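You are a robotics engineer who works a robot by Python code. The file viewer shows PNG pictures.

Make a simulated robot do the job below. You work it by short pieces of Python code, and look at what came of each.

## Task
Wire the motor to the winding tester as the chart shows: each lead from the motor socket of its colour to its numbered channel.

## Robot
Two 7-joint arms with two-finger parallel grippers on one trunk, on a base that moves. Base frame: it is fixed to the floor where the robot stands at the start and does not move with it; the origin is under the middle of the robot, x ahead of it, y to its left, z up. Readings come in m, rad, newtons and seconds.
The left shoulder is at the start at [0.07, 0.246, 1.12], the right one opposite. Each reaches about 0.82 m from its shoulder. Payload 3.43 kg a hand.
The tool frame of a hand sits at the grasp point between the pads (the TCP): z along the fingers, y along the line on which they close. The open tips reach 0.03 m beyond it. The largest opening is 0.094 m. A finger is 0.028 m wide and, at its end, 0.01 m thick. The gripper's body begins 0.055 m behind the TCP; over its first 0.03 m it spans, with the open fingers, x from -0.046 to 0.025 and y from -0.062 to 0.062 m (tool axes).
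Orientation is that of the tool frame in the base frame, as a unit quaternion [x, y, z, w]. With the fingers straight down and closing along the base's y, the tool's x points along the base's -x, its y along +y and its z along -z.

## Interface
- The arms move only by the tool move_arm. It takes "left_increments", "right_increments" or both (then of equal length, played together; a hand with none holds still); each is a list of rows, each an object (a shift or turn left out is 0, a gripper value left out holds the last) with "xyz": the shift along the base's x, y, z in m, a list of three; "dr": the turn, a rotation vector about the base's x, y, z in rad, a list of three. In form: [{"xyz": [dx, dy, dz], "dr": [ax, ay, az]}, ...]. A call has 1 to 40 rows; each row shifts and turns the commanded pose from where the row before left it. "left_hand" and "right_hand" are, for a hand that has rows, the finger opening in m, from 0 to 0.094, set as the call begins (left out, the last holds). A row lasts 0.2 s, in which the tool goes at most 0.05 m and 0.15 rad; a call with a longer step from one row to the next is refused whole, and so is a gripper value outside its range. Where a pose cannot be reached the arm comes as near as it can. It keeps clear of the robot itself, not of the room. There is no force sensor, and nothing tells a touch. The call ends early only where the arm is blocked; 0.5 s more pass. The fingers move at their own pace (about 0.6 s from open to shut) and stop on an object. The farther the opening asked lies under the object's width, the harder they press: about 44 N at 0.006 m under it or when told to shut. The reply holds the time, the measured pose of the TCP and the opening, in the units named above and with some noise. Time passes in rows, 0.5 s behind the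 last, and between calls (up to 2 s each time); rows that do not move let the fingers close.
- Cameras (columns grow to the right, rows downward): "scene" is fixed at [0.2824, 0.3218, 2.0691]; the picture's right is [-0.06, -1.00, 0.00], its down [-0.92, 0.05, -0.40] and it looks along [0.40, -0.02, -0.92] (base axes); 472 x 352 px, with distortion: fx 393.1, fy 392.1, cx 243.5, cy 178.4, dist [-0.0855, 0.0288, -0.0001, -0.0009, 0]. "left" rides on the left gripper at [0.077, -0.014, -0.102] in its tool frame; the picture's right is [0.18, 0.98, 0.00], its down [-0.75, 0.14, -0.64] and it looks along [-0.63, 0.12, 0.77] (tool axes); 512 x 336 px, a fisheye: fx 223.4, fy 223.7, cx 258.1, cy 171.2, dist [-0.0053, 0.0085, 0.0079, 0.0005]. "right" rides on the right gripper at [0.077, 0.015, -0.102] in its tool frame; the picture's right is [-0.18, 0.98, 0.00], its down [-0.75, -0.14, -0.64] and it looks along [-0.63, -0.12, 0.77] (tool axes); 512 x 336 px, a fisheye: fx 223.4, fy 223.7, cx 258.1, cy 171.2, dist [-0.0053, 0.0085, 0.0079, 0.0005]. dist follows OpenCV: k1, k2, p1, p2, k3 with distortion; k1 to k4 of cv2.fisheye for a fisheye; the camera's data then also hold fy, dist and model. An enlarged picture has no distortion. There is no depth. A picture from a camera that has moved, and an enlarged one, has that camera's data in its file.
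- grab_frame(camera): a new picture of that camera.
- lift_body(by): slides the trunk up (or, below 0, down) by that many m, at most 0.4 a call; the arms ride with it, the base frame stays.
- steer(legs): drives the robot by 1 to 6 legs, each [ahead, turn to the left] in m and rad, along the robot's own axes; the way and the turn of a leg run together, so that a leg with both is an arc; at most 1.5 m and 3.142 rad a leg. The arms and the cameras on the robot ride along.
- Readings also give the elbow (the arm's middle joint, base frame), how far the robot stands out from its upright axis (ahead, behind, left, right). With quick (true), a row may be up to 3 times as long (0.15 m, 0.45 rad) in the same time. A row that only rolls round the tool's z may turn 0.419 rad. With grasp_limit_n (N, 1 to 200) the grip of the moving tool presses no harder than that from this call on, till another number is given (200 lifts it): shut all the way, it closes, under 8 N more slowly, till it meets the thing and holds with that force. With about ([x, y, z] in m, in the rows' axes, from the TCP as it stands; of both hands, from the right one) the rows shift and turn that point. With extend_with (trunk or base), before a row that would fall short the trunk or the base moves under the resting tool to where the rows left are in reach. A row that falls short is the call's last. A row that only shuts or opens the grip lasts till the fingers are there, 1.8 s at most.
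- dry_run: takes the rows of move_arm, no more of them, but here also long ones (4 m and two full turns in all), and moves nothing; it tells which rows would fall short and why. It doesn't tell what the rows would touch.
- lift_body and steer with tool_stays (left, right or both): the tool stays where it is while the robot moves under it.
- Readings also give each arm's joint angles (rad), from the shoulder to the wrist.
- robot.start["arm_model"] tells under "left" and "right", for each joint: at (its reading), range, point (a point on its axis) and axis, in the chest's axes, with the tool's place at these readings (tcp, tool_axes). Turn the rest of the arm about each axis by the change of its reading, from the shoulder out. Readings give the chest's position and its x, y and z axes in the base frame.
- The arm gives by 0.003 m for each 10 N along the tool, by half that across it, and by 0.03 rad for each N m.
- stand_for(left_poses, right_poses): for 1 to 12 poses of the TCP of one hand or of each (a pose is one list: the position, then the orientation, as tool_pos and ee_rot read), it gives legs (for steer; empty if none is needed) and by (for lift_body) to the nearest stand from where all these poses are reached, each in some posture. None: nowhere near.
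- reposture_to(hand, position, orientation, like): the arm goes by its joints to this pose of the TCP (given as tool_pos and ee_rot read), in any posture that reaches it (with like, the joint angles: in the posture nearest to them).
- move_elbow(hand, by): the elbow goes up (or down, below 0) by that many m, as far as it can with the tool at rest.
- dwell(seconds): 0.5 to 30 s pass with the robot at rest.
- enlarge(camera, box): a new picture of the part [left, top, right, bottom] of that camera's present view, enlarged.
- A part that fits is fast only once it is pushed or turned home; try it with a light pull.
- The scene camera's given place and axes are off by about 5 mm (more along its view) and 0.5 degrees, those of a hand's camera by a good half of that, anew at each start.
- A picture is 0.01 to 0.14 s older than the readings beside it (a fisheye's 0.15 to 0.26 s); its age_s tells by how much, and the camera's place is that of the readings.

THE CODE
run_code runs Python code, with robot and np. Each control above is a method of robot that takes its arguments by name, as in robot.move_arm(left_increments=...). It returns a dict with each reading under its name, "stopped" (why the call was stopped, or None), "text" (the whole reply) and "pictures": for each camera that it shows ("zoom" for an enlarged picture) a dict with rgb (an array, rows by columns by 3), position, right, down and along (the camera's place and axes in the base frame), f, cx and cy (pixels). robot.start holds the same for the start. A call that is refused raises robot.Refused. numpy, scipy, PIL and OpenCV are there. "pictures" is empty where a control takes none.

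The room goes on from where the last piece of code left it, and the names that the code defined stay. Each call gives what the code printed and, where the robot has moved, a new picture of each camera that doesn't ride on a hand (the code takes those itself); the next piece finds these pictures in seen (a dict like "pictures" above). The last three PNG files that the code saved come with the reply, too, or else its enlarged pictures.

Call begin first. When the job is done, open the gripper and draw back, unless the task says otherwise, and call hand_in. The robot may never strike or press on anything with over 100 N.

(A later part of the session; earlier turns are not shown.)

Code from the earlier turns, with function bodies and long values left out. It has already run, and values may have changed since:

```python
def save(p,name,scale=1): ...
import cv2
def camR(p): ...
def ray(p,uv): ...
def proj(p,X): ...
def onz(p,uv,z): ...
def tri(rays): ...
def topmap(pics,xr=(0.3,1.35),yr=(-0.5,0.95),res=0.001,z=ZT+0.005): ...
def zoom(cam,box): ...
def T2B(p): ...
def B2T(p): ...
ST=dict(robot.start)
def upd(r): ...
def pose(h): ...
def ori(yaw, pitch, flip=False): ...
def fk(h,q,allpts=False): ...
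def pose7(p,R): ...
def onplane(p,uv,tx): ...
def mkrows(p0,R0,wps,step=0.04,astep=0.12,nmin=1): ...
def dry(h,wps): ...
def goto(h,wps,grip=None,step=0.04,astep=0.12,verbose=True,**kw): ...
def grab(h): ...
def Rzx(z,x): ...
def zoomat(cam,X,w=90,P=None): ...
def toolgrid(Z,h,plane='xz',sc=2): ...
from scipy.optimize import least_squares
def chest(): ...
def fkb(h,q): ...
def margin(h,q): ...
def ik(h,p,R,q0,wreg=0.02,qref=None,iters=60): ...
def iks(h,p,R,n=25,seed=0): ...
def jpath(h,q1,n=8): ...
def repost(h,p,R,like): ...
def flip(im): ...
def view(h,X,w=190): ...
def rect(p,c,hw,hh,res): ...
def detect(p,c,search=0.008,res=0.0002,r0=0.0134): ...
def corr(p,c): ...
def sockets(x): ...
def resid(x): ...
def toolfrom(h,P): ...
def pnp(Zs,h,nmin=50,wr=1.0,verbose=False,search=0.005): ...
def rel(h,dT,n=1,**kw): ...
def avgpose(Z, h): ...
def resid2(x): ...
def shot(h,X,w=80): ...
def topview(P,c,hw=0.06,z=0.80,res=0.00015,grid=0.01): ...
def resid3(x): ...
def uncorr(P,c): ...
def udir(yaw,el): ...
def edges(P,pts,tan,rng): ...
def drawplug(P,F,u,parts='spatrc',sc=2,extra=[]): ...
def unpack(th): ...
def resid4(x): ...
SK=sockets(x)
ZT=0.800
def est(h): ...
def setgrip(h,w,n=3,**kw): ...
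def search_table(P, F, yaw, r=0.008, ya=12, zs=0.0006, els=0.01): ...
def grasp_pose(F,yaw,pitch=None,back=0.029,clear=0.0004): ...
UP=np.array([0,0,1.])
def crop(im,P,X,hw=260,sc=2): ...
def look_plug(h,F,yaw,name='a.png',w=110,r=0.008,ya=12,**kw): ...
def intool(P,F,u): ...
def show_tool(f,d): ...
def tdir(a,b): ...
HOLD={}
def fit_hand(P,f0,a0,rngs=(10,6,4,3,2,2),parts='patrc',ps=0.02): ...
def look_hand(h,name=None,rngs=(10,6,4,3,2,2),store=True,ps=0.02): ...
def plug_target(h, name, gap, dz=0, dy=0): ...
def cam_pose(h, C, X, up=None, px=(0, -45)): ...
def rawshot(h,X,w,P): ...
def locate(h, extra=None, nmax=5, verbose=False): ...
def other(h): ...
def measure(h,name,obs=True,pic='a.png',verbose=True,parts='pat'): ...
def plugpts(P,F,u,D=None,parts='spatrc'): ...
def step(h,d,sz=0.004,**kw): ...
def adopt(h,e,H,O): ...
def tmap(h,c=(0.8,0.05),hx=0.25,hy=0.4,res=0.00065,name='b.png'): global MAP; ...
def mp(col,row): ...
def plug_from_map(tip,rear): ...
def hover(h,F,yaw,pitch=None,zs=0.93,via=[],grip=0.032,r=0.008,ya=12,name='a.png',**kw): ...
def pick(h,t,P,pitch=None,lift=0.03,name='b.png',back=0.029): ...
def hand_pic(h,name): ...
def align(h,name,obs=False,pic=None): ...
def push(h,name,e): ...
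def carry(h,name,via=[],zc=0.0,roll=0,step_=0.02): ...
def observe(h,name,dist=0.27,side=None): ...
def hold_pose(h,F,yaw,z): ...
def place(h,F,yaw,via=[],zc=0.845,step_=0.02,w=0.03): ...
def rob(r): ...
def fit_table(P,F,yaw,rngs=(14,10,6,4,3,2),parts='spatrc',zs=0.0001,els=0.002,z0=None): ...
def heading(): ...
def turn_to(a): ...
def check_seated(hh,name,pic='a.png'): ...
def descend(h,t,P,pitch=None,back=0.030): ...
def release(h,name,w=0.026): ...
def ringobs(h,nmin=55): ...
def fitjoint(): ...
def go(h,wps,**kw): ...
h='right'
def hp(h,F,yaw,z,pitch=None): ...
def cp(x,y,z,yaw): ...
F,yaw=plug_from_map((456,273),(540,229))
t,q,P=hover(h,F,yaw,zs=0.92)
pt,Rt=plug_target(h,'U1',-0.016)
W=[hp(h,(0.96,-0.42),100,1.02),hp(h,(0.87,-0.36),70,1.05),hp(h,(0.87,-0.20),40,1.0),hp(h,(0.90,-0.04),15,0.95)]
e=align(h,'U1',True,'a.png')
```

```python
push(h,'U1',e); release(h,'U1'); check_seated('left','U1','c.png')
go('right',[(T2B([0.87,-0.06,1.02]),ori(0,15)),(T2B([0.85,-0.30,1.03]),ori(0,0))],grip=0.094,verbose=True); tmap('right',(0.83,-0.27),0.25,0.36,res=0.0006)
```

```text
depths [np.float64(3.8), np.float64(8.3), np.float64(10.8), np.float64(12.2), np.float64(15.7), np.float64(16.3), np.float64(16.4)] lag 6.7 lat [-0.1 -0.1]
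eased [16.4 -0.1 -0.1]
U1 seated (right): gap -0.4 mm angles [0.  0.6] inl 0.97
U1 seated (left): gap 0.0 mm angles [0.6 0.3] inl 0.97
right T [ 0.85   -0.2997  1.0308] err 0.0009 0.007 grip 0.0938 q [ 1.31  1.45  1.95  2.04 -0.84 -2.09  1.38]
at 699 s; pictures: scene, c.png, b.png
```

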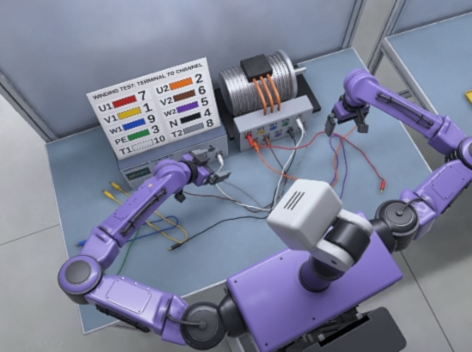

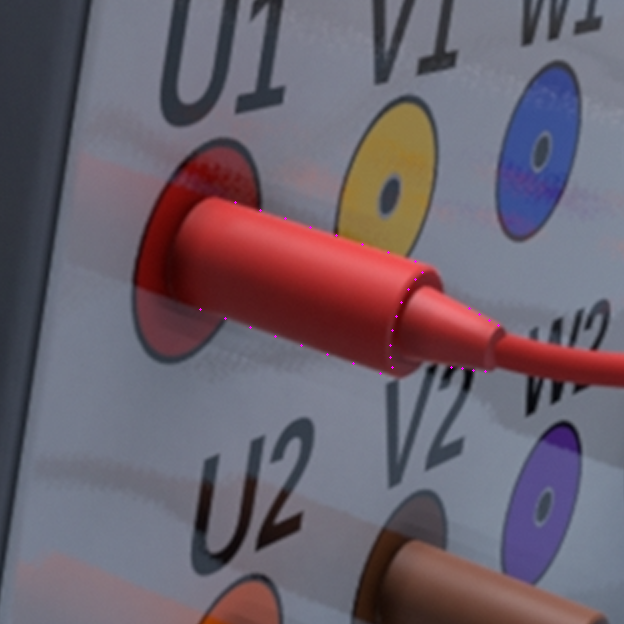

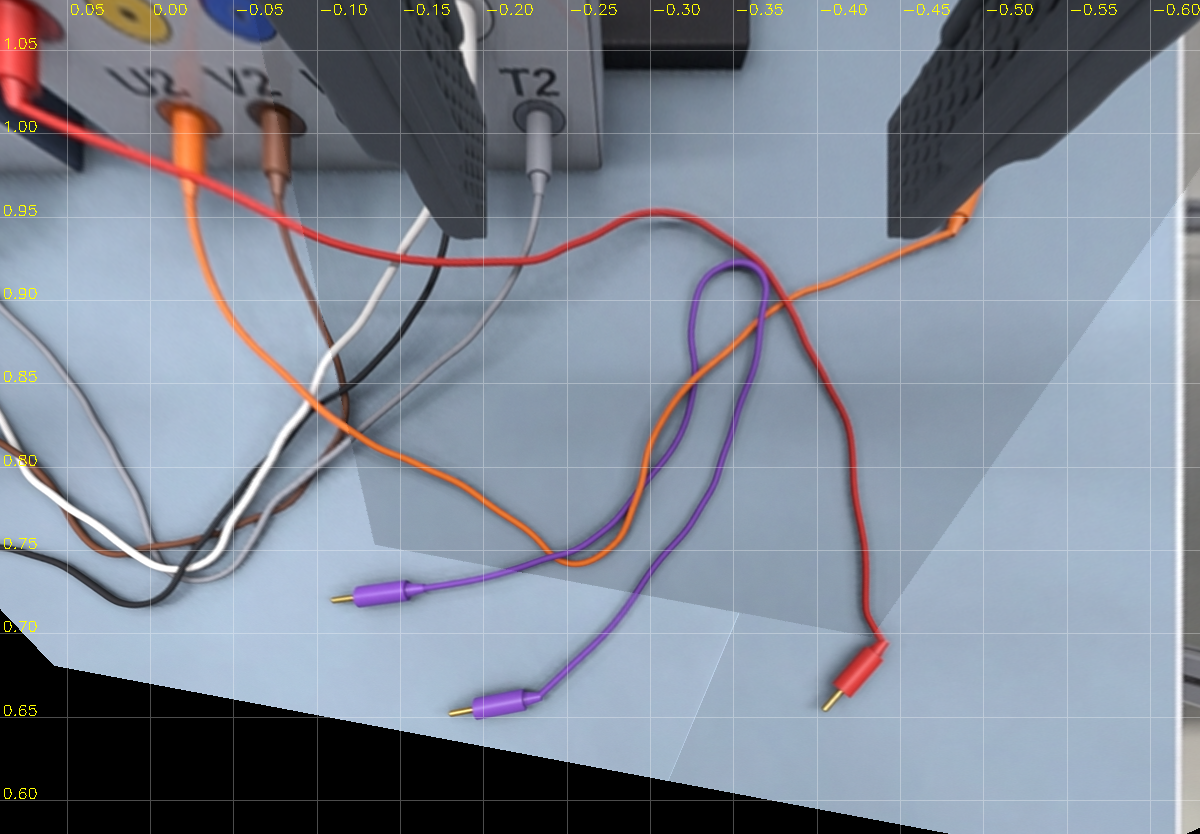

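```python
po,R=cam_pose('left',T2B([0.70,0.58,1.08]),T2B([0.86,0.0,0.9]),px=(0,-50)); go('left',[(T2B([0.82,0.25,1.04]),ori(-60,25)),(po,R)])
F,yaw=plug_from_map((823,710),(876,651)); print(F,yaw)
t,q,P=hover(h,F,yaw,zs=0.92,via=[(T2B([0.78,-0.40,0.97]),ori(70,10))],name=None); assert q>0.7
pick(h,t,P,lift=0.05)
W=[hp(h,(0.72,-0.40),125,0.98),hp(h,(0.80,-0.25),100,1.12),hp(h,(0.86,-0.05),60,1.2,30),hp(h,(0.88,0.08),40,1.22,30)]
print(dry(h,W))
```

```text
[ 0.6659 -0.4145] 138.0664855011259
plug [ 0.6665 -0.4115  0.8065] yaw 138.4 el 0.1 inl 0.98
plug [ 0.6669 -0.4125  0.8065] yaw 138.6 el 0.0 inl 0.97
last step [ 1.3095 -1.2206 -2.7082]
plug [ 0.6661 -0.4115  0.8065] yaw 138.4 el -0.1 inl 0.97
before closing F_tool(mm) [-17.8   1.   36. ] pitch 21.0 yaw -0.2 tip clearance 0.7
grip 0.0114 0.0114
every row is in reach
at 714 s; pictures: scene, b.png
```

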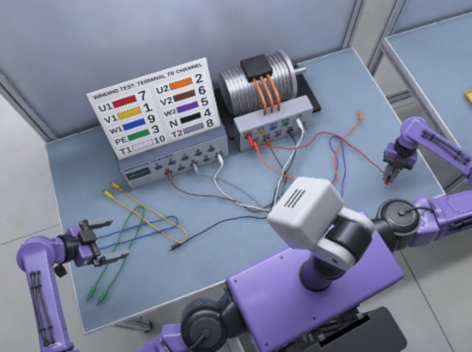

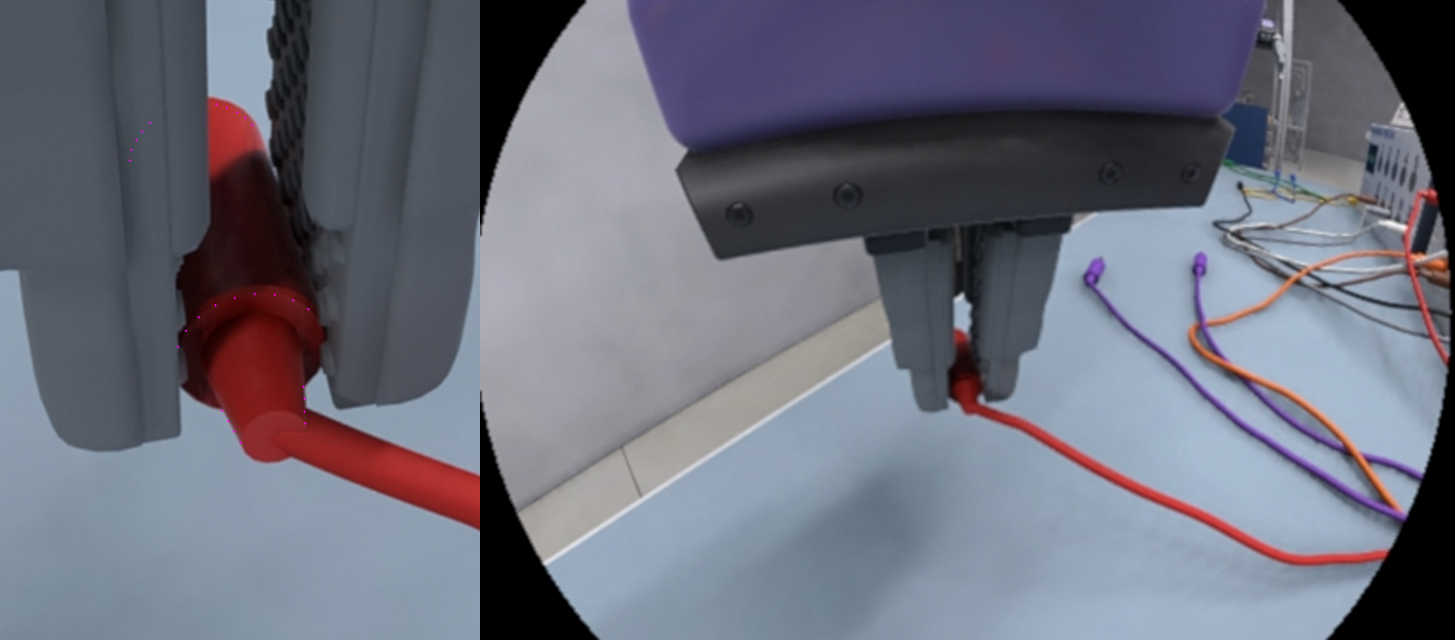

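```python
go(h,W,step=0.02,verbose=True); turn_to(26)
save(flip(shot('left',T2B([0.88,-0.05,0.95]),170)),'a.png',1.5)
pt,Rt=plug_target(h,'7',-0.016)
W=[hp(h,(0.84,0.28),45,1.12,25),hp(h,(0.82,0.30),40,0.97),hp(h,(0.89,0.23),10,0.90)]; print(dry(h,W+[(pt,Rt)]))
```

```text
right T [0.853  0.0583 1.2429] err 0.0016 0.005 grip 0.0114 q [ 1.92  0.56  1.84  1.86 -0.91 -1.85  1.34]
heading 26.3 None [0.3889 0.0331 0.    ] [ 1.88  1.07  1.2   1.57 -0.12 -1.64 -1.  ] [ 2.06  1.06  1.79  2.16 -0.75 -2.    1.56]
every row is in reach
at 727 s; pictures: scene, a.png
```

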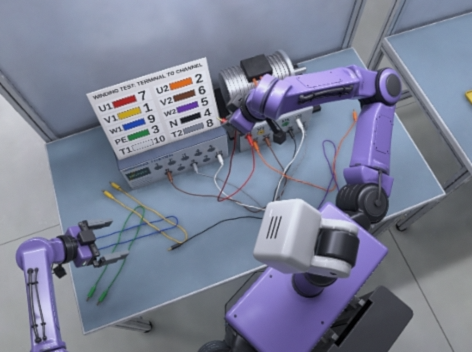

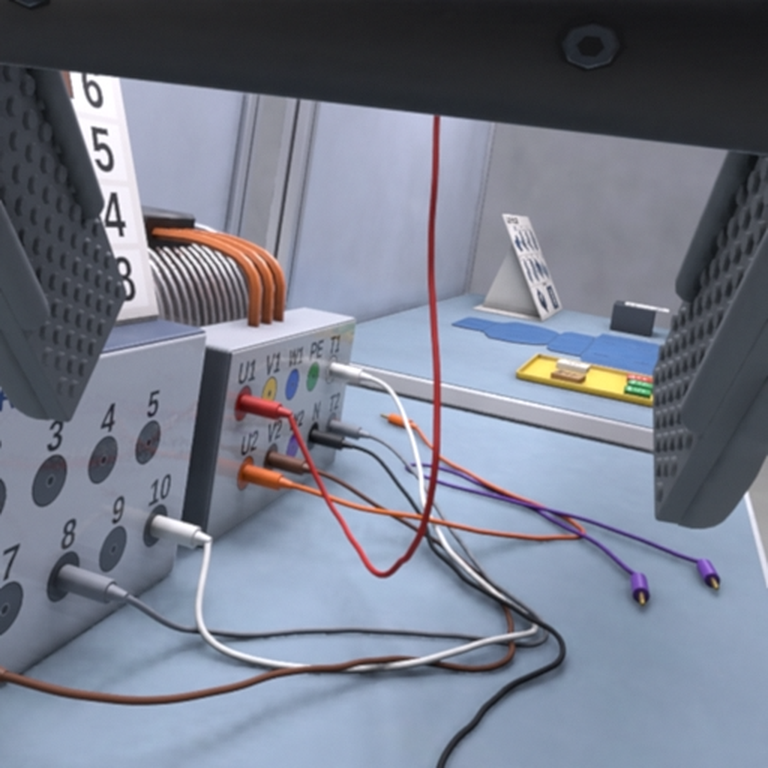

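```python
go(h,W,step=0.02,verbose=True); save(flip(shot('left',T2B([0.88,0.05,0.85]),170)),'b.png',1.5)
carry(h,'7'); observe('left','7'); e=align(h,'7',True,'a.png'); save(flip(grab('left')),'c.png',2)
```

```text
right T [0.8597 0.2228 0.9269] err 0.0024 0.005 grip 0.0114 q [ 1.59  0.39  1.31  1.76 -1.48 -1.63  2.22]
own [-19.7  -0.6  -0.2] observer [-19.7  -0.6  -0.1]
start [-19.7  -0.6  -0.1] rings 4
 aligned [-4.   0.7  0.5] rings 4
 aligned [-4.2 -0.1  0.3] rings 4
own [-4.2 -0.1  0.3] observer [-4.8 -0.1  0.4]
at 741 s; pictures: scene, b.png, a.png, c.png
```

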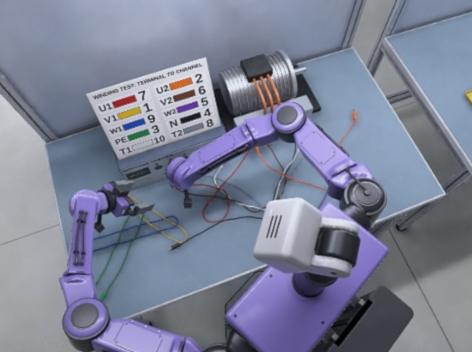

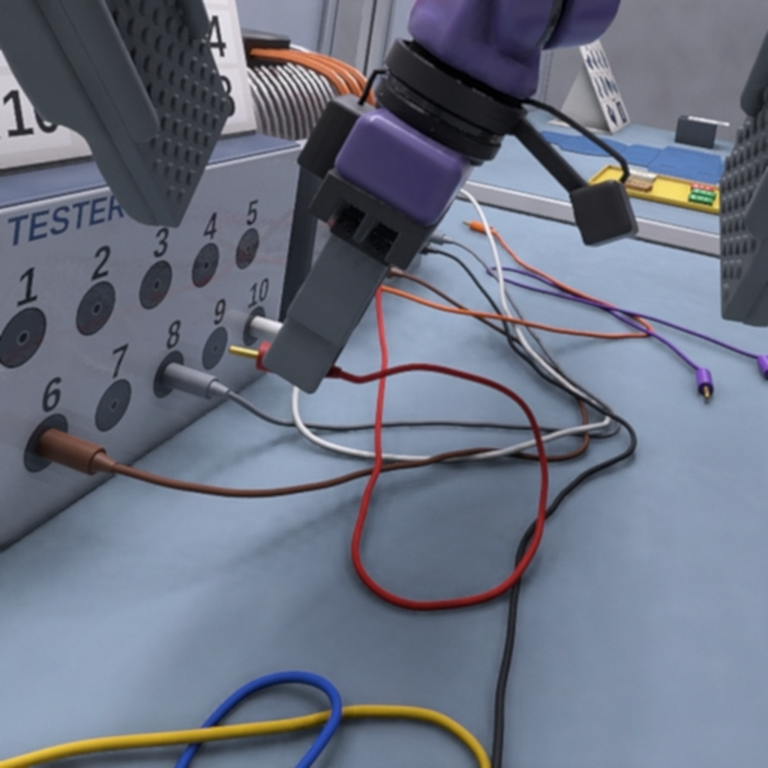

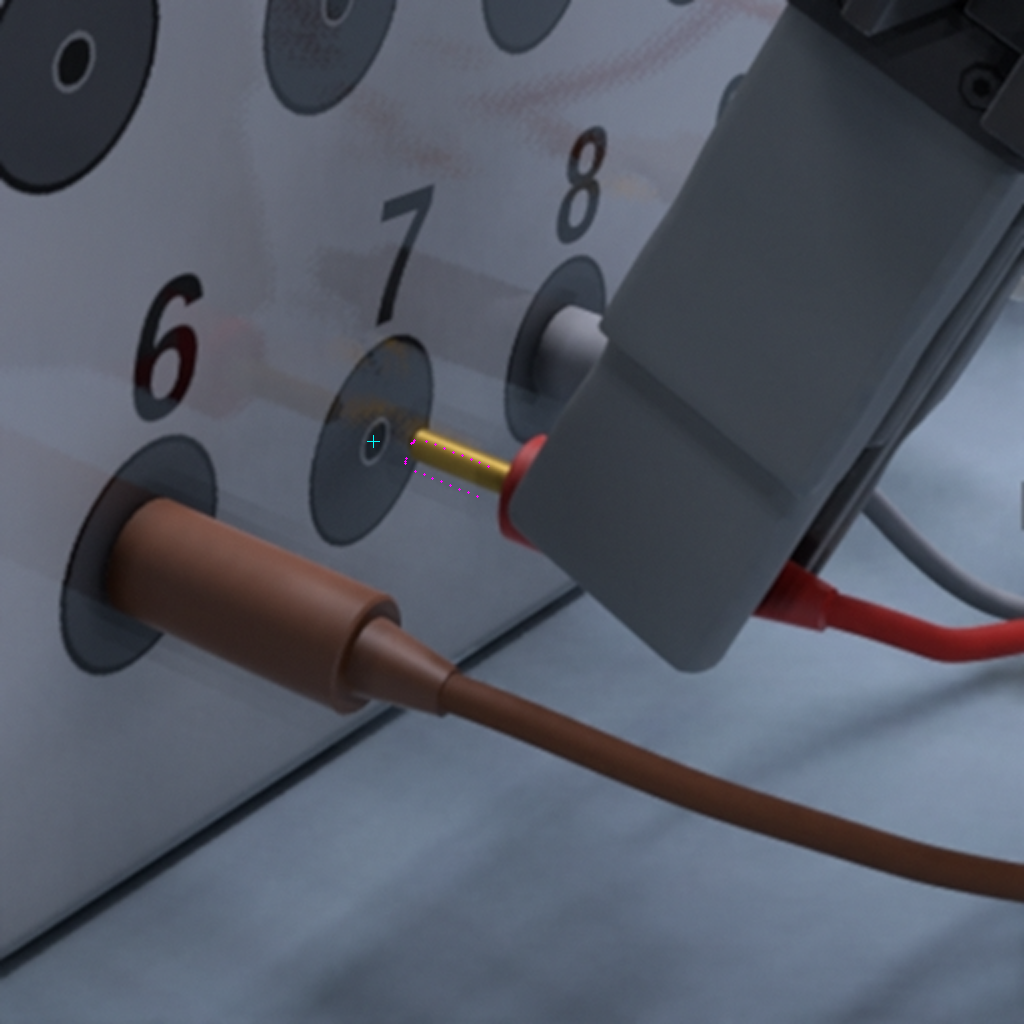

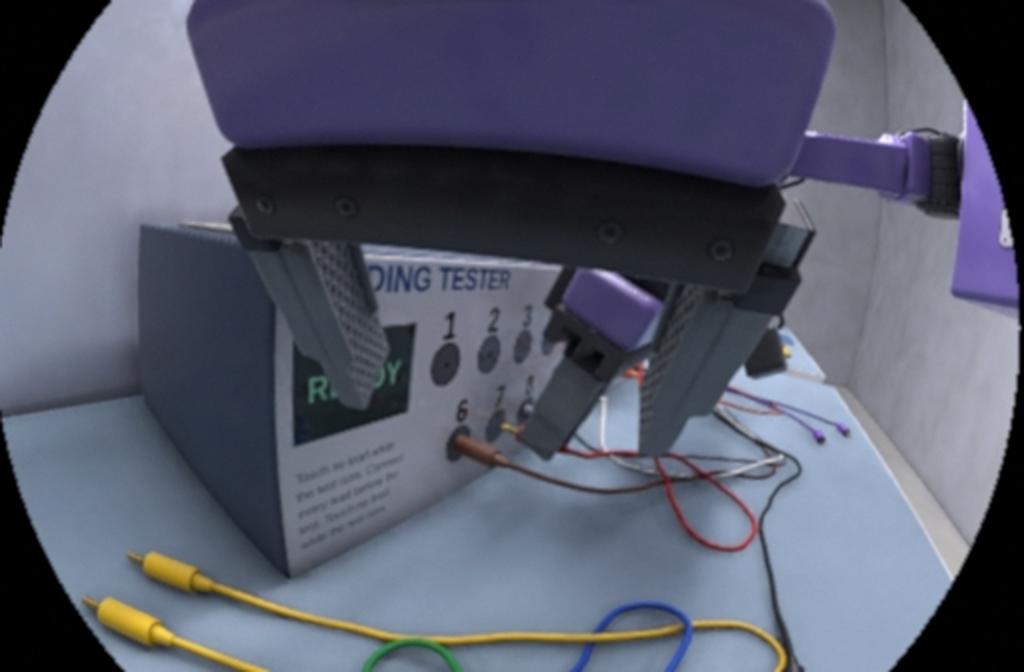

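```python
def measure(h,name,obs=True,pic='a.png',verbose=True,parts='P'):
    H=locate(h,pose(h)[0]+pose(h)[1]@[0,0,0.025],verbose=verbose); p,R=H['tool']; F=p+R@HOLD[h][:3]; u=R@tdir(*HOLD[h][3:])
    e=B2T(F+0.016*u)-SK[name]; ut=B2T(u); ang=np.degrees([np.arctan2(ut[1],ut[0]),np.arcsin(ut[2])])
    if verbose: print('own: tip-socket mm',np.round(e*1000,1),'yaw,el',np.round(ang,1))
    O=None
    if obs:
        O=locate(other(h),F+0.004*u,verbose=verbose); t0=np.r_[B2T(F),np.radians(ang)]; t=t0.copy()
        if e[0]<-0.0005:
            rgb=O['rgb'].astype(np.float32); g=cv2.GaussianBlur(np.clip((np.minimum(rgb[...,0],rgb[...,1]*1.25)-rgb[...,2])/(rgb.sum(2)/3+25),0,0.45),(0,0),1.0)
            gx=cv2.Sobel(g,-1,1,0)/8; gy=cv2.Sobel(g,-1,0,1)/8
            pts,tan,lab=plugpts(O,F,u,parts='P'); uv0=proj(O,pts); tt=proj(O,pts+tan/np.linalg.norm(tan,axis=1,keepdims=True)*1e-4)-uv0; tt/=np.linalg.norm(tt,axis=1,keepdims=True)
            nn=np.c_[-tt[:,1],tt[:,0]]; nn*=np.sign(((proj(O,F+0.010*u)-uv0)*nn).sum(1))[:,None]
            ds=np.arange(-0.004,0.00401,0.0002); DX,DZ=[a.ravel() for a in np.meshgrid(ds,ds)]; off=T2B(np.c_[DX,0*DX,DZ])
            uv=np.clip(np.round(proj(O,pts[None]+off[:,None])).astype(int),0,511); sc=(gx[uv[...,1],uv[...,0]]*nn[:,0]+gy[uv[...,1],uv[...,0]]*nn[:,1]).mean(1); k=sc.argmax(); t[0]+=DX[k]; t[2]+=DZ[k]
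            for rng in (3,2,2):
                q,n,ok=edges(O,*plugpts(O,T2B(t[:3]),udir(*t[3:]),parts=parts)[:2],rng)
                def f(t): return np.r_[rob(((proj(O,plugpts(O,T2B(t[:3]),udir(*t[3:]),parts=parts)[0])-q)*n).sum(1)*ok/1.0),(t[:3]-t0[:3])/[0.002,0.0002,0.002],(t[3:]-t0[3:])/[0.005,0.02]]
                s=least_squares(f,t,x_scale=0.001); t=s.x
            e2=B2T(T2B(t[:3])+0.016*udir(*t[3:]))-SK[name]
            print('   observer: tip-socket mm',np.round(e2*1000,1),'yaw,el',np.round(np.degrees(t[3:]),1),'inl %.2f score %.3f'%(((np.abs(s.fun[:-5])<1)&ok).mean(),sc[k]))
            O['e']=e2
        if pic: save(drawplug(O,T2B(t[:3]),udir(*t[3:]),parts,extra=[T2B(SK[name])])[150:850,150:850],pic)
    return e,H,O
e=align(h,'7',True,'a.png')
```

```text
observer: tip-socket mm [-5.2 -0.1  1.7] yaw,el [-0.   0.2] inl 1.00 score 0.112
own [-4.2 -0.1  0.3] observer [-5.2 -0.1  1.7]
start [-5.2 -0.1  1.7] rings 4
 aligned [-3.5 -0.3 -0.9] rings 5
 aligned [-4.4  0.2 -1.1] rings 5
 aligned [-4.3  0.4 -0.2] rings 5
   observer: tip-socket mm [-4.3  0.4 -0.1] yaw,el [-0.1  0.1] inl 1.00 score 0.115
own [-4.3  0.4 -0.2] observer [-4.3  0.4 -0.1]
at 744 s; pictures: scene, a.png
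```

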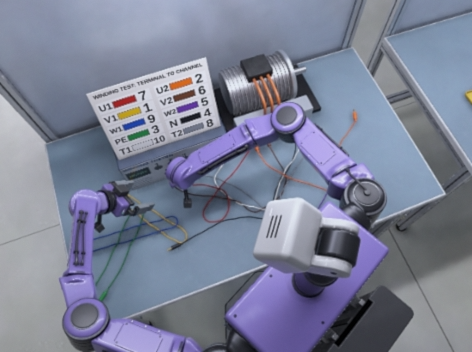

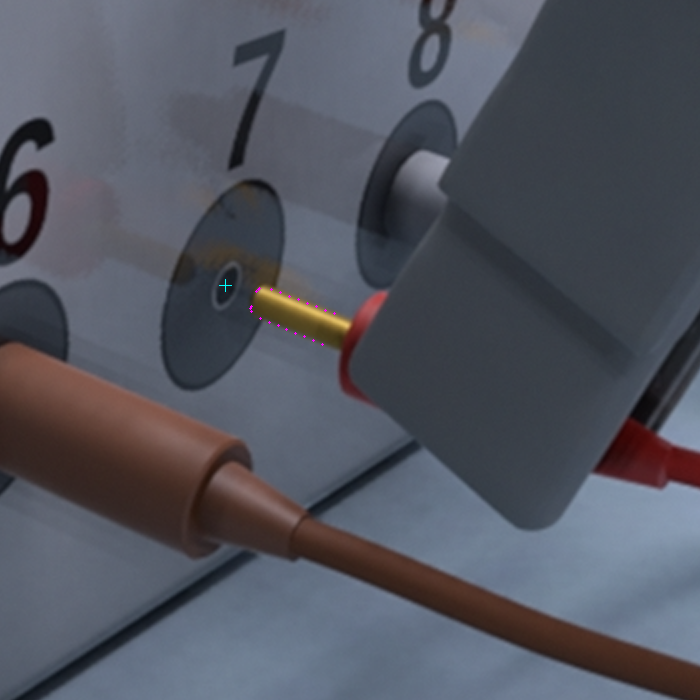

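```python
push(h,'7',e); release(h,'7'); check_seated('left','7','c.png')
go(h,[(T2B([0.87,0.20,1.02]),ori(10,15)),(T2B([0.87,0.03,1.03]),ori(10,5))],grip=0.094,verbose=True); tmap(h,(0.83,0.05),0.22,0.35,res=0.0006,name='a.png')
go(h,[(T2B([0.89,-0.15,1.03]),ori(5,0)),(T2B([0.90,-0.36,1.03]),ori(0,0))],verbose=True); tmap('right',(0.85,-0.3),0.25,0.33,res=0.0006)
```

```text
depths [np.float64(4.3), np.float64(8.5), np.float64(11.0), np.float64(12.3), np.float64(16.1), np.float64(16.5)] lag 4.8 lat [-0.3 -0.3]
eased [16.5 -0.3 -0.2]
7 seated (right): gap -0.3 mm angles [-0.   0.6] inl 0.97
7 seated (left): gap -0.4 mm angles [0.6 0.4] inl 0.94
right T [0.8691 0.0307 1.0292] err 0.0014 0.002 grip 0.0939 q [ 1.76  1.09  1.44  2.17 -0.97 -1.86  1.95]
right T [ 0.8989 -0.3606  1.029 ] err 0.0016 0.006 grip 0.0939 q [ 1.88  2.08  1.45  1.98 -0.86 -2.22  1.14]
at 764 s; pictures: scene, c.png, a.png, b.png
```

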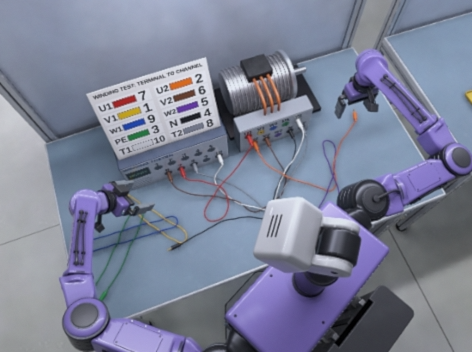

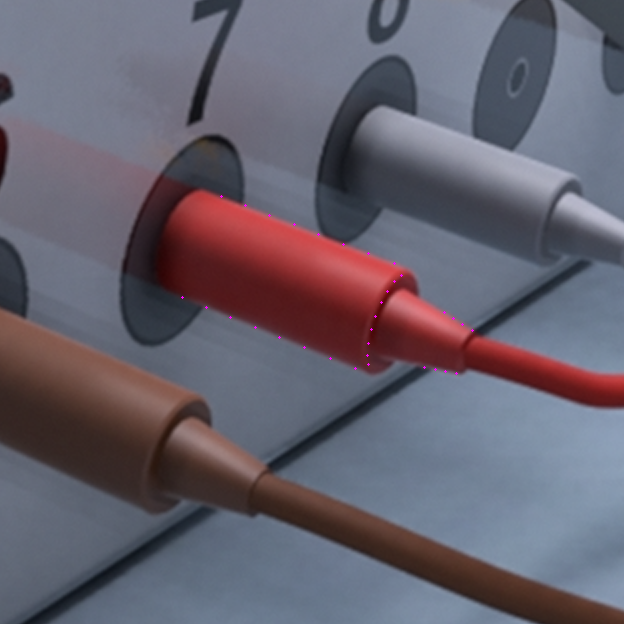

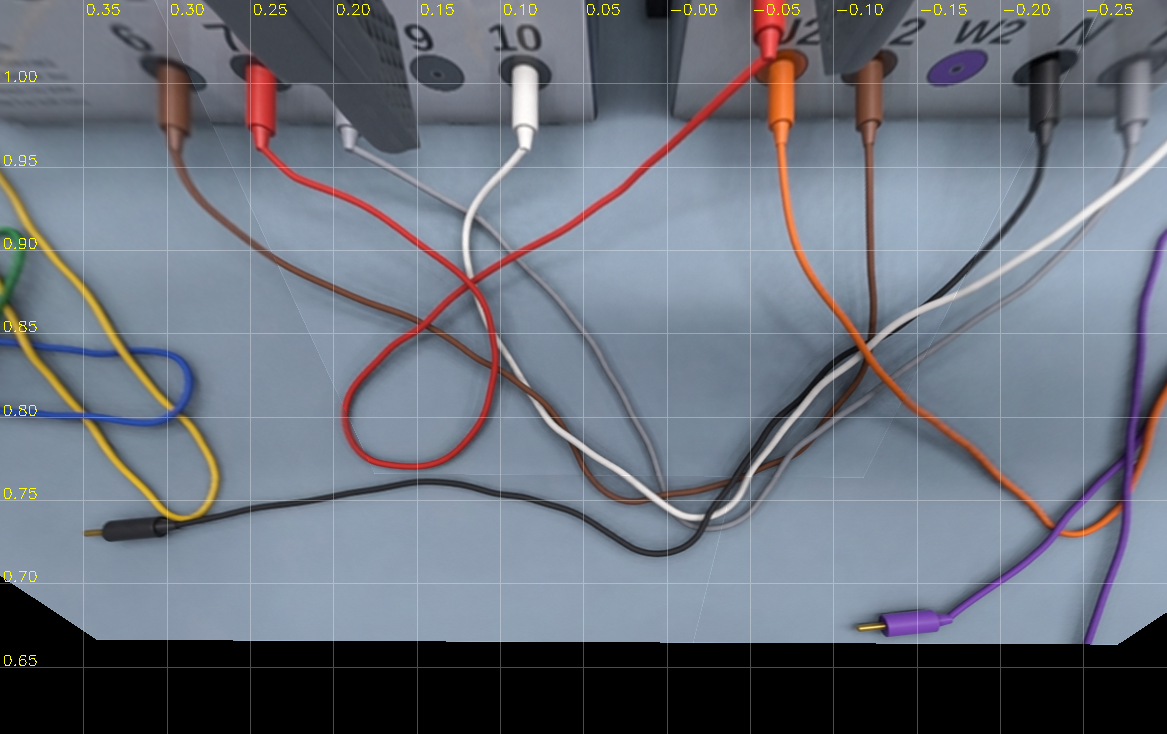

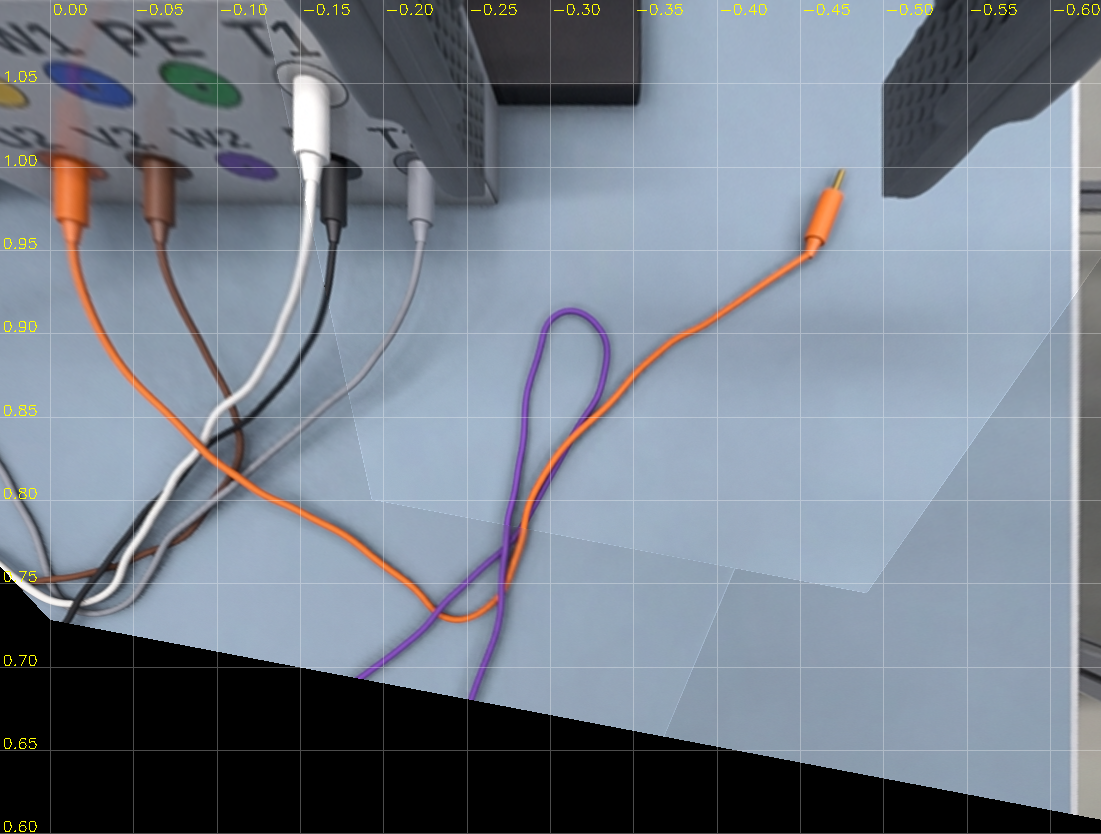

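```python
go('left',[(T2B([0.84,0.42,1.04]),ori(-30,15))]); go(h,[(T2B([0.84,-0.32,1.03]),ori(30,0))]); turn_to(-10)
go(h,[(T2B([0.74,-0.28,1.0]),ori(70,0))],verbose=True); tmap('right',(0.76,-0.22),0.22,0.25,res=0.0005)
```

```text
heading 4.7 None [0.3916 0.0354 0.    ] [ 2.82  1.07  0.19  1.98 -0.83 -1.15  0.16] [ 1.93  1.51  1.28  2.05 -0.87 -1.98  0.75]
right T [ 0.7411 -0.2801  0.999 ] err 0.0015 0.005 grip 0.0939 q [ 1.92  1.76  1.23  2.45 -0.95 -1.99  0.23]
at 776 s; pictures: scene, b.png
```

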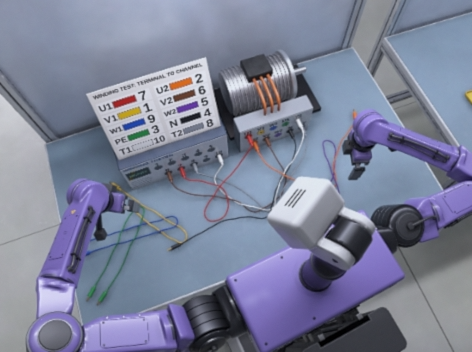

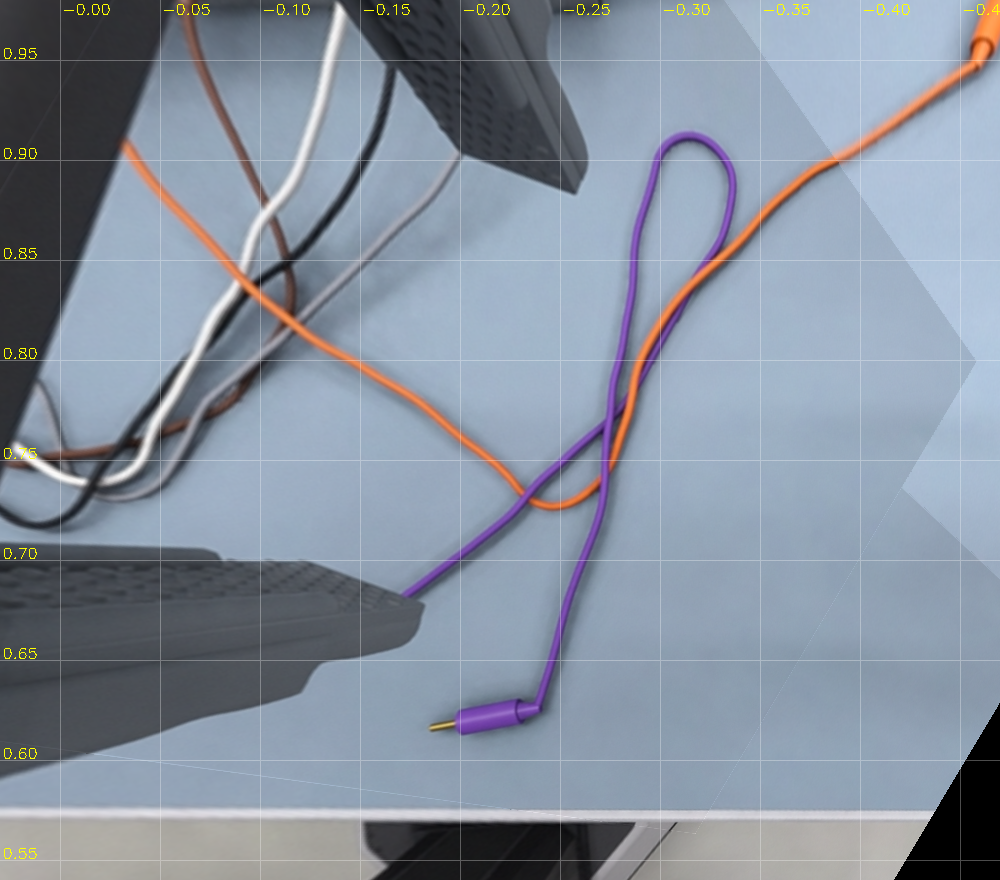

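```python
po,R=cam_pose('right',T2B([0.72,-0.08,1.10]),T2B([0.87,0.40,0.85]),px=(0,-50)); go('right',[(T2B([0.80,-0.2,1.05]),ori(70,10)),(po,R)],verbose=True)
h='left'; C=np.array([0.872,0.347])
def cable_pose(C,yaw):
    R=ori(yaw,6); return T2B([C[0],C[1],ZT])-R@[0.014,0,0.03]-0.014*udir(np.radians(yaw),0),R
pc,Rc=cable_pose(C,38); go(h,[(pc+0.15*UP,Rc),(pc+0.025*UP,Rc)],grip=0.02,verbose=True)
P=shot(h,T2B([C[0],C[1],0.802]),150); save(topview(P,C,0.06,z=0.802),'a.png'); save(flip(shot('right',T2B([0.87,0.40,0.83]),130)),'b.png',2)
```

```text
right T [0.7639 0.0381 1.0664] err 0.0037 0.003 grip 0.0939 q [ 1.83  0.93  1.41  2.36 -1.25 -1.    0.47]
left T [0.8707 0.3452 0.8563] err 0.0013 0.004 grip 0.0197 q [ 2.17  0.31  0.19  1.76 -0.76 -0.56  1.38]
at 784 s; pictures: scene, a.png, b.png
```

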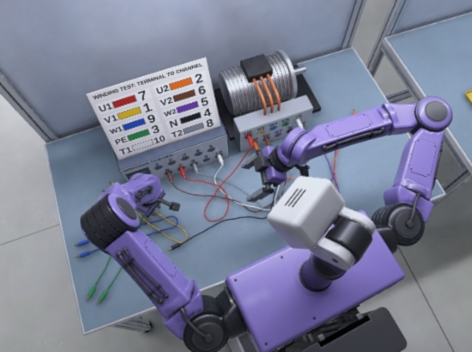

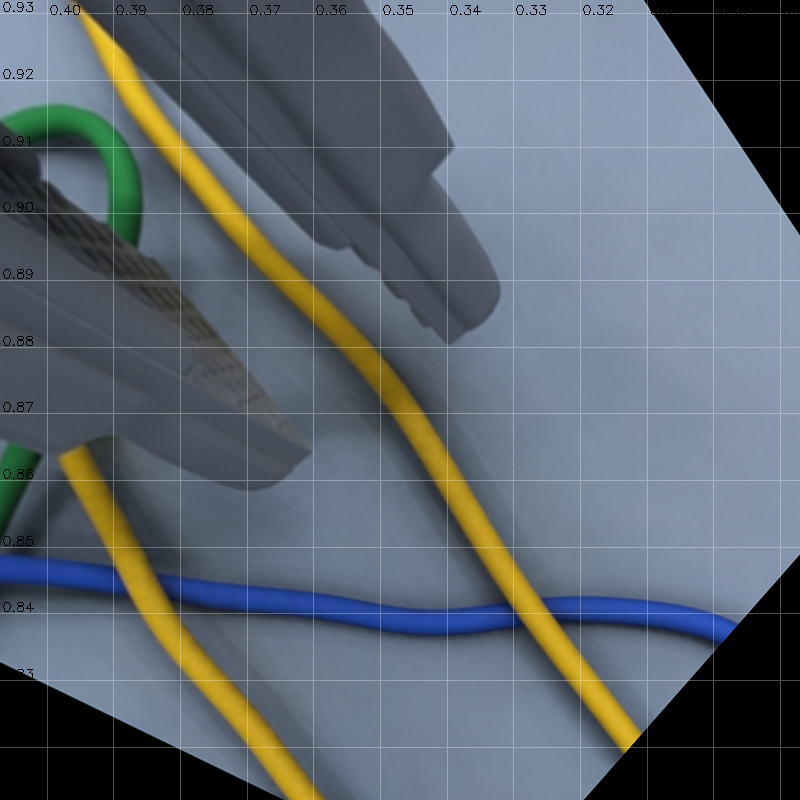

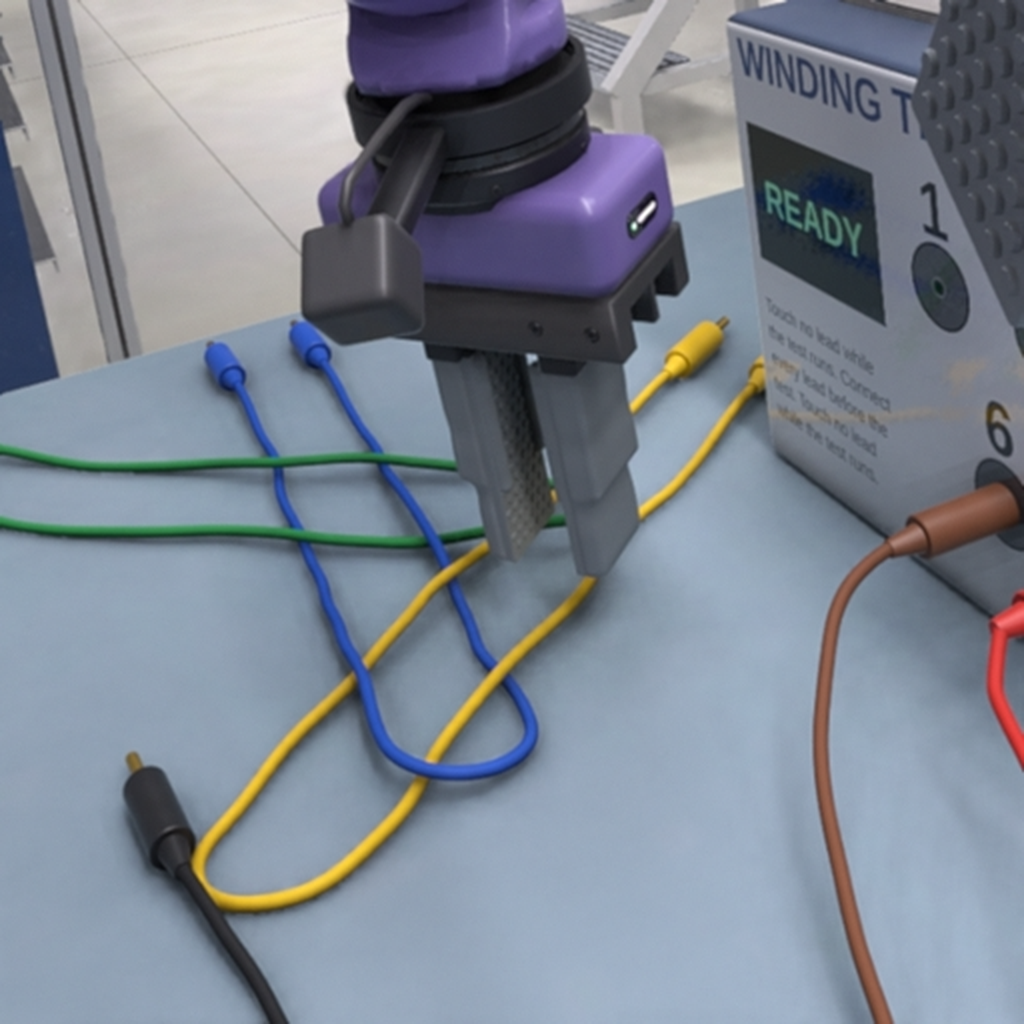

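```python
pc,Rc=cable_pose((0.876,0.350),40)
go(h,[(pc+0.003*UP,Rc)],step=0.008); go(h,[(pc-0.0002*UP,Rc)],step=0.004)
print(setgrip(h,0.0,n=7,grasp_limit_n=15)); rel(h,[0,0,0.02],2); print(ST['left_grip_width'])
go(h,[cp(0.84,0.315,0.85,42),cp(0.80,0.255,0.85,48)],step=0.008)
save(flip(shot('right',T2B([0.88,0.38,0.83]),130)),'b.png',2)
```

```text
0.0035
0.0035
at 795 s; pictures: scene, b.png
```

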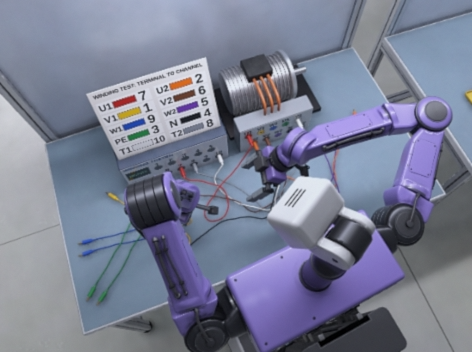

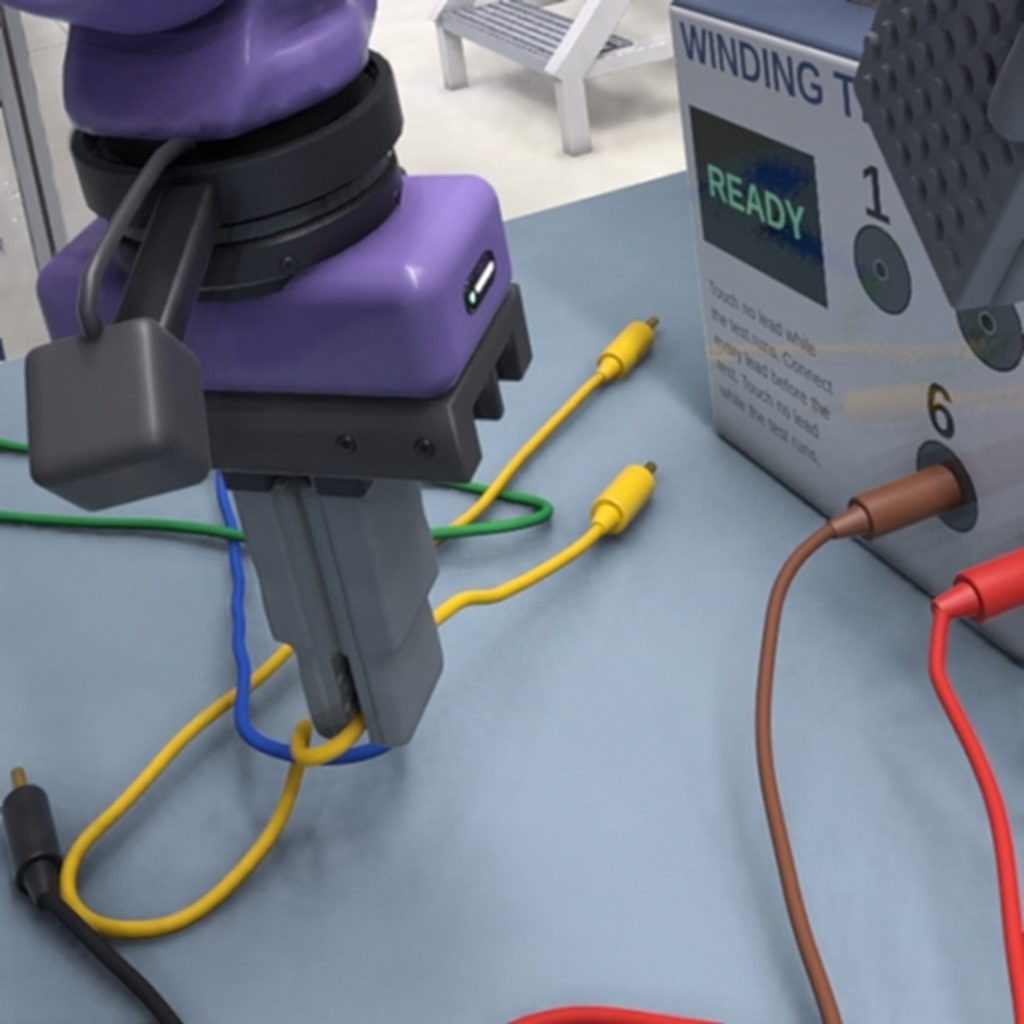

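```python
go(h,[cp(0.79,0.235,0.83,50)],step=0.008); setgrip(h,0.024,grasp_limit_n=200); go(h,[cp(0.79,0.235,0.88,50)],step=0.015)
go(h,[(T2B([0.84,0.38,1.0]),ori(15,0))],grip=0.094,verbose=True); tmap('left',(0.85,0.38),0.22,0.3,res=0.0005)
```

```text
left T [0.8407 0.3802 0.999 ] err 0.0013 0.009 grip 0.0944 q [ 2.58  0.65  0.23  1.9  -0.59 -1.08  0.95]
at 808 s; pictures: scene, b.png
```

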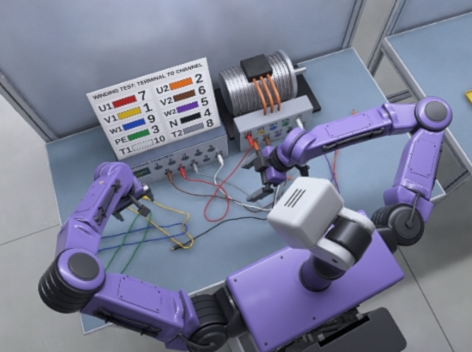

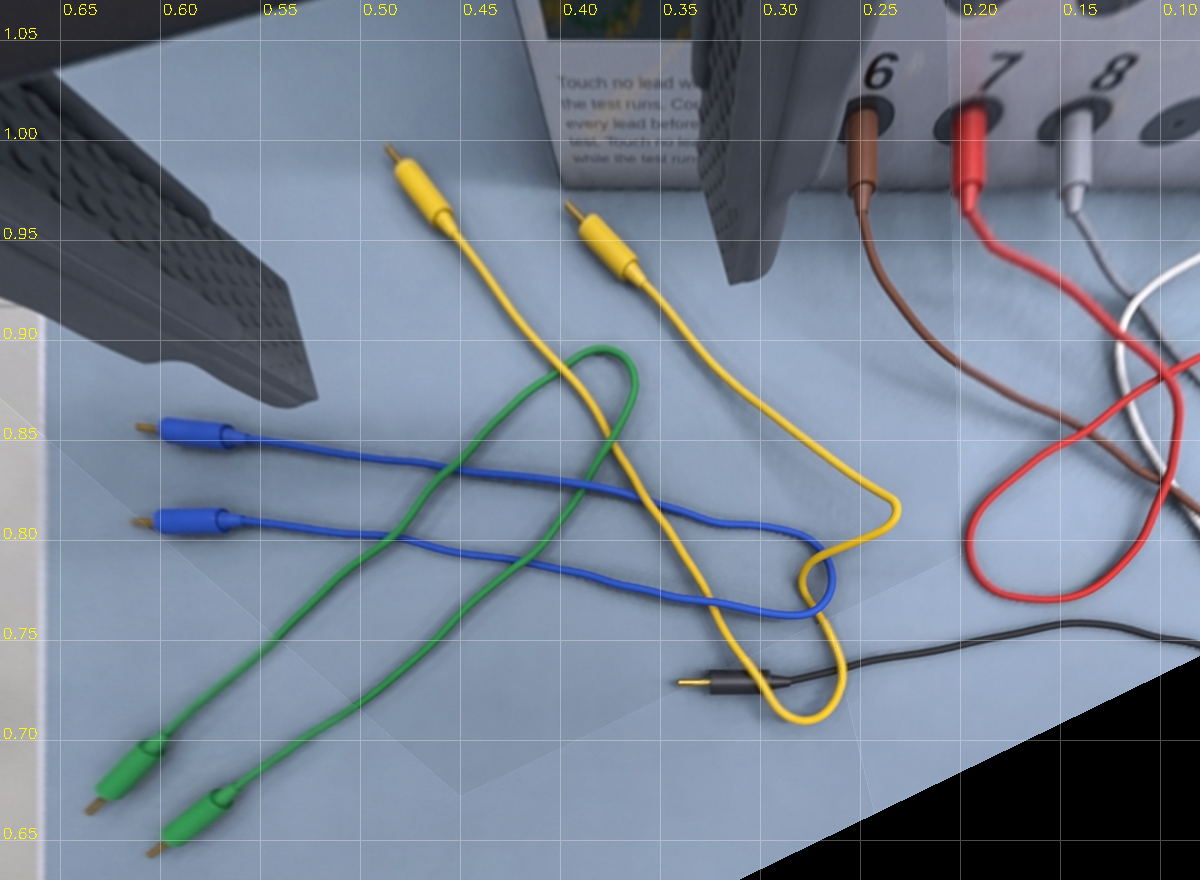

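```python
r=robot.grab_frame(camera='scene')
save(r['pictures']['scene']['rgb'],'s.png',3)
print(r['text'])
```

```text
taken
at 808 s; pictures: s.png
```

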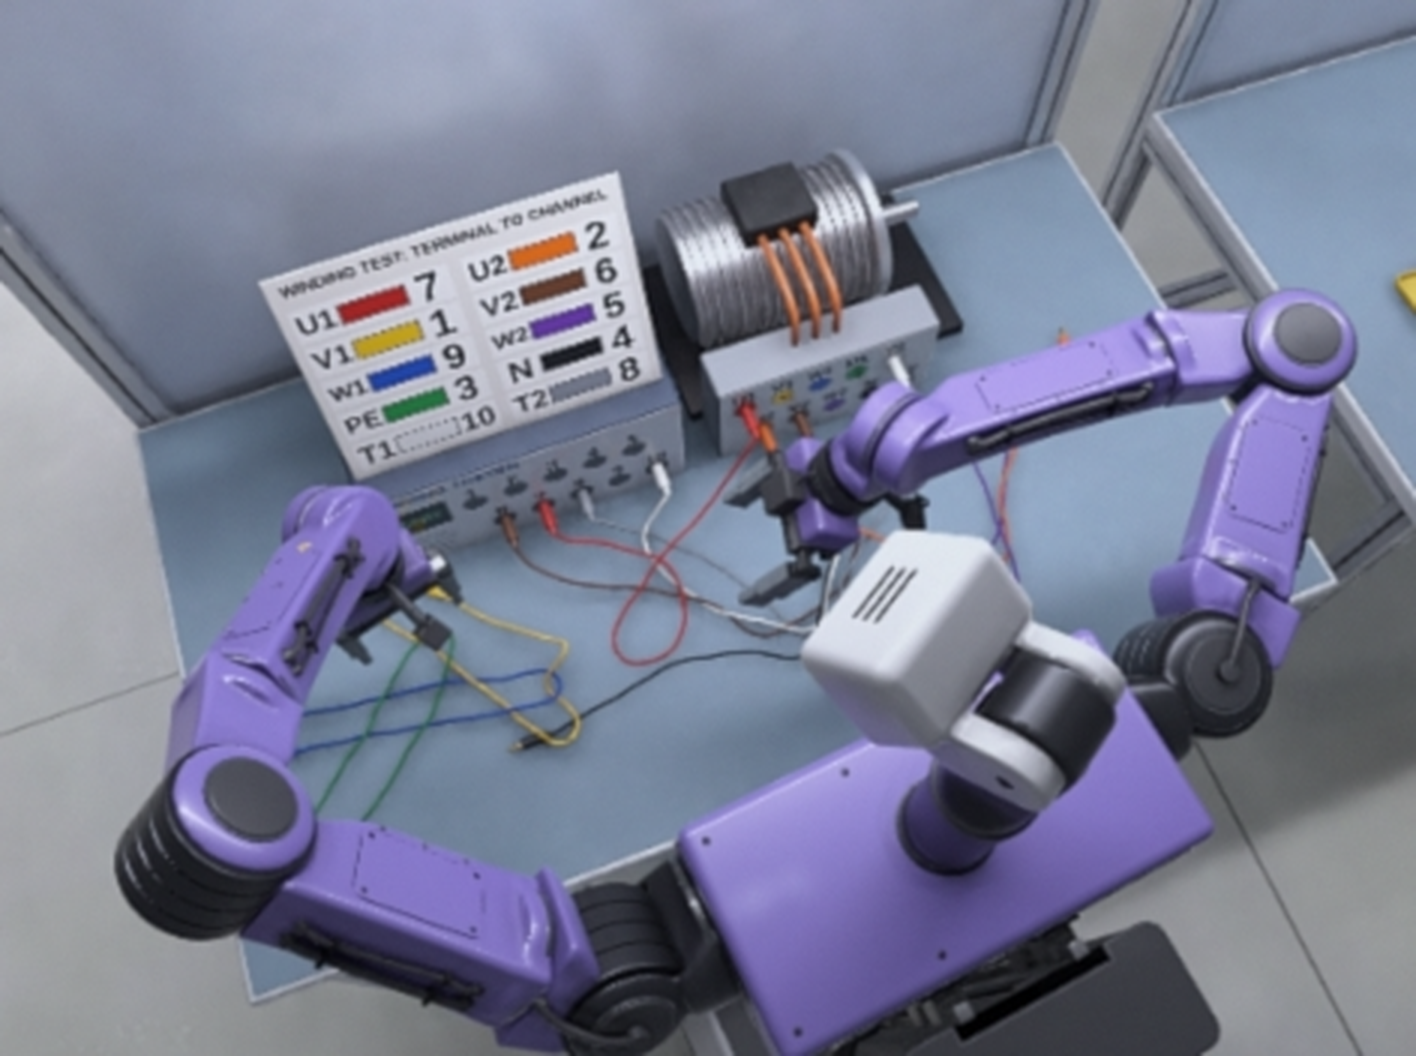

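```python
tmap('left',(0.87,0.43),0.2,0.25,0.0005,'a.png')
P=grab('left'); save(P['rgb'],'b.png',2)
print(MAP)
```

```text
(1.07, 0.6799999999999999, 0.0005)
at 808 s; pictures: a.png, b.png
```

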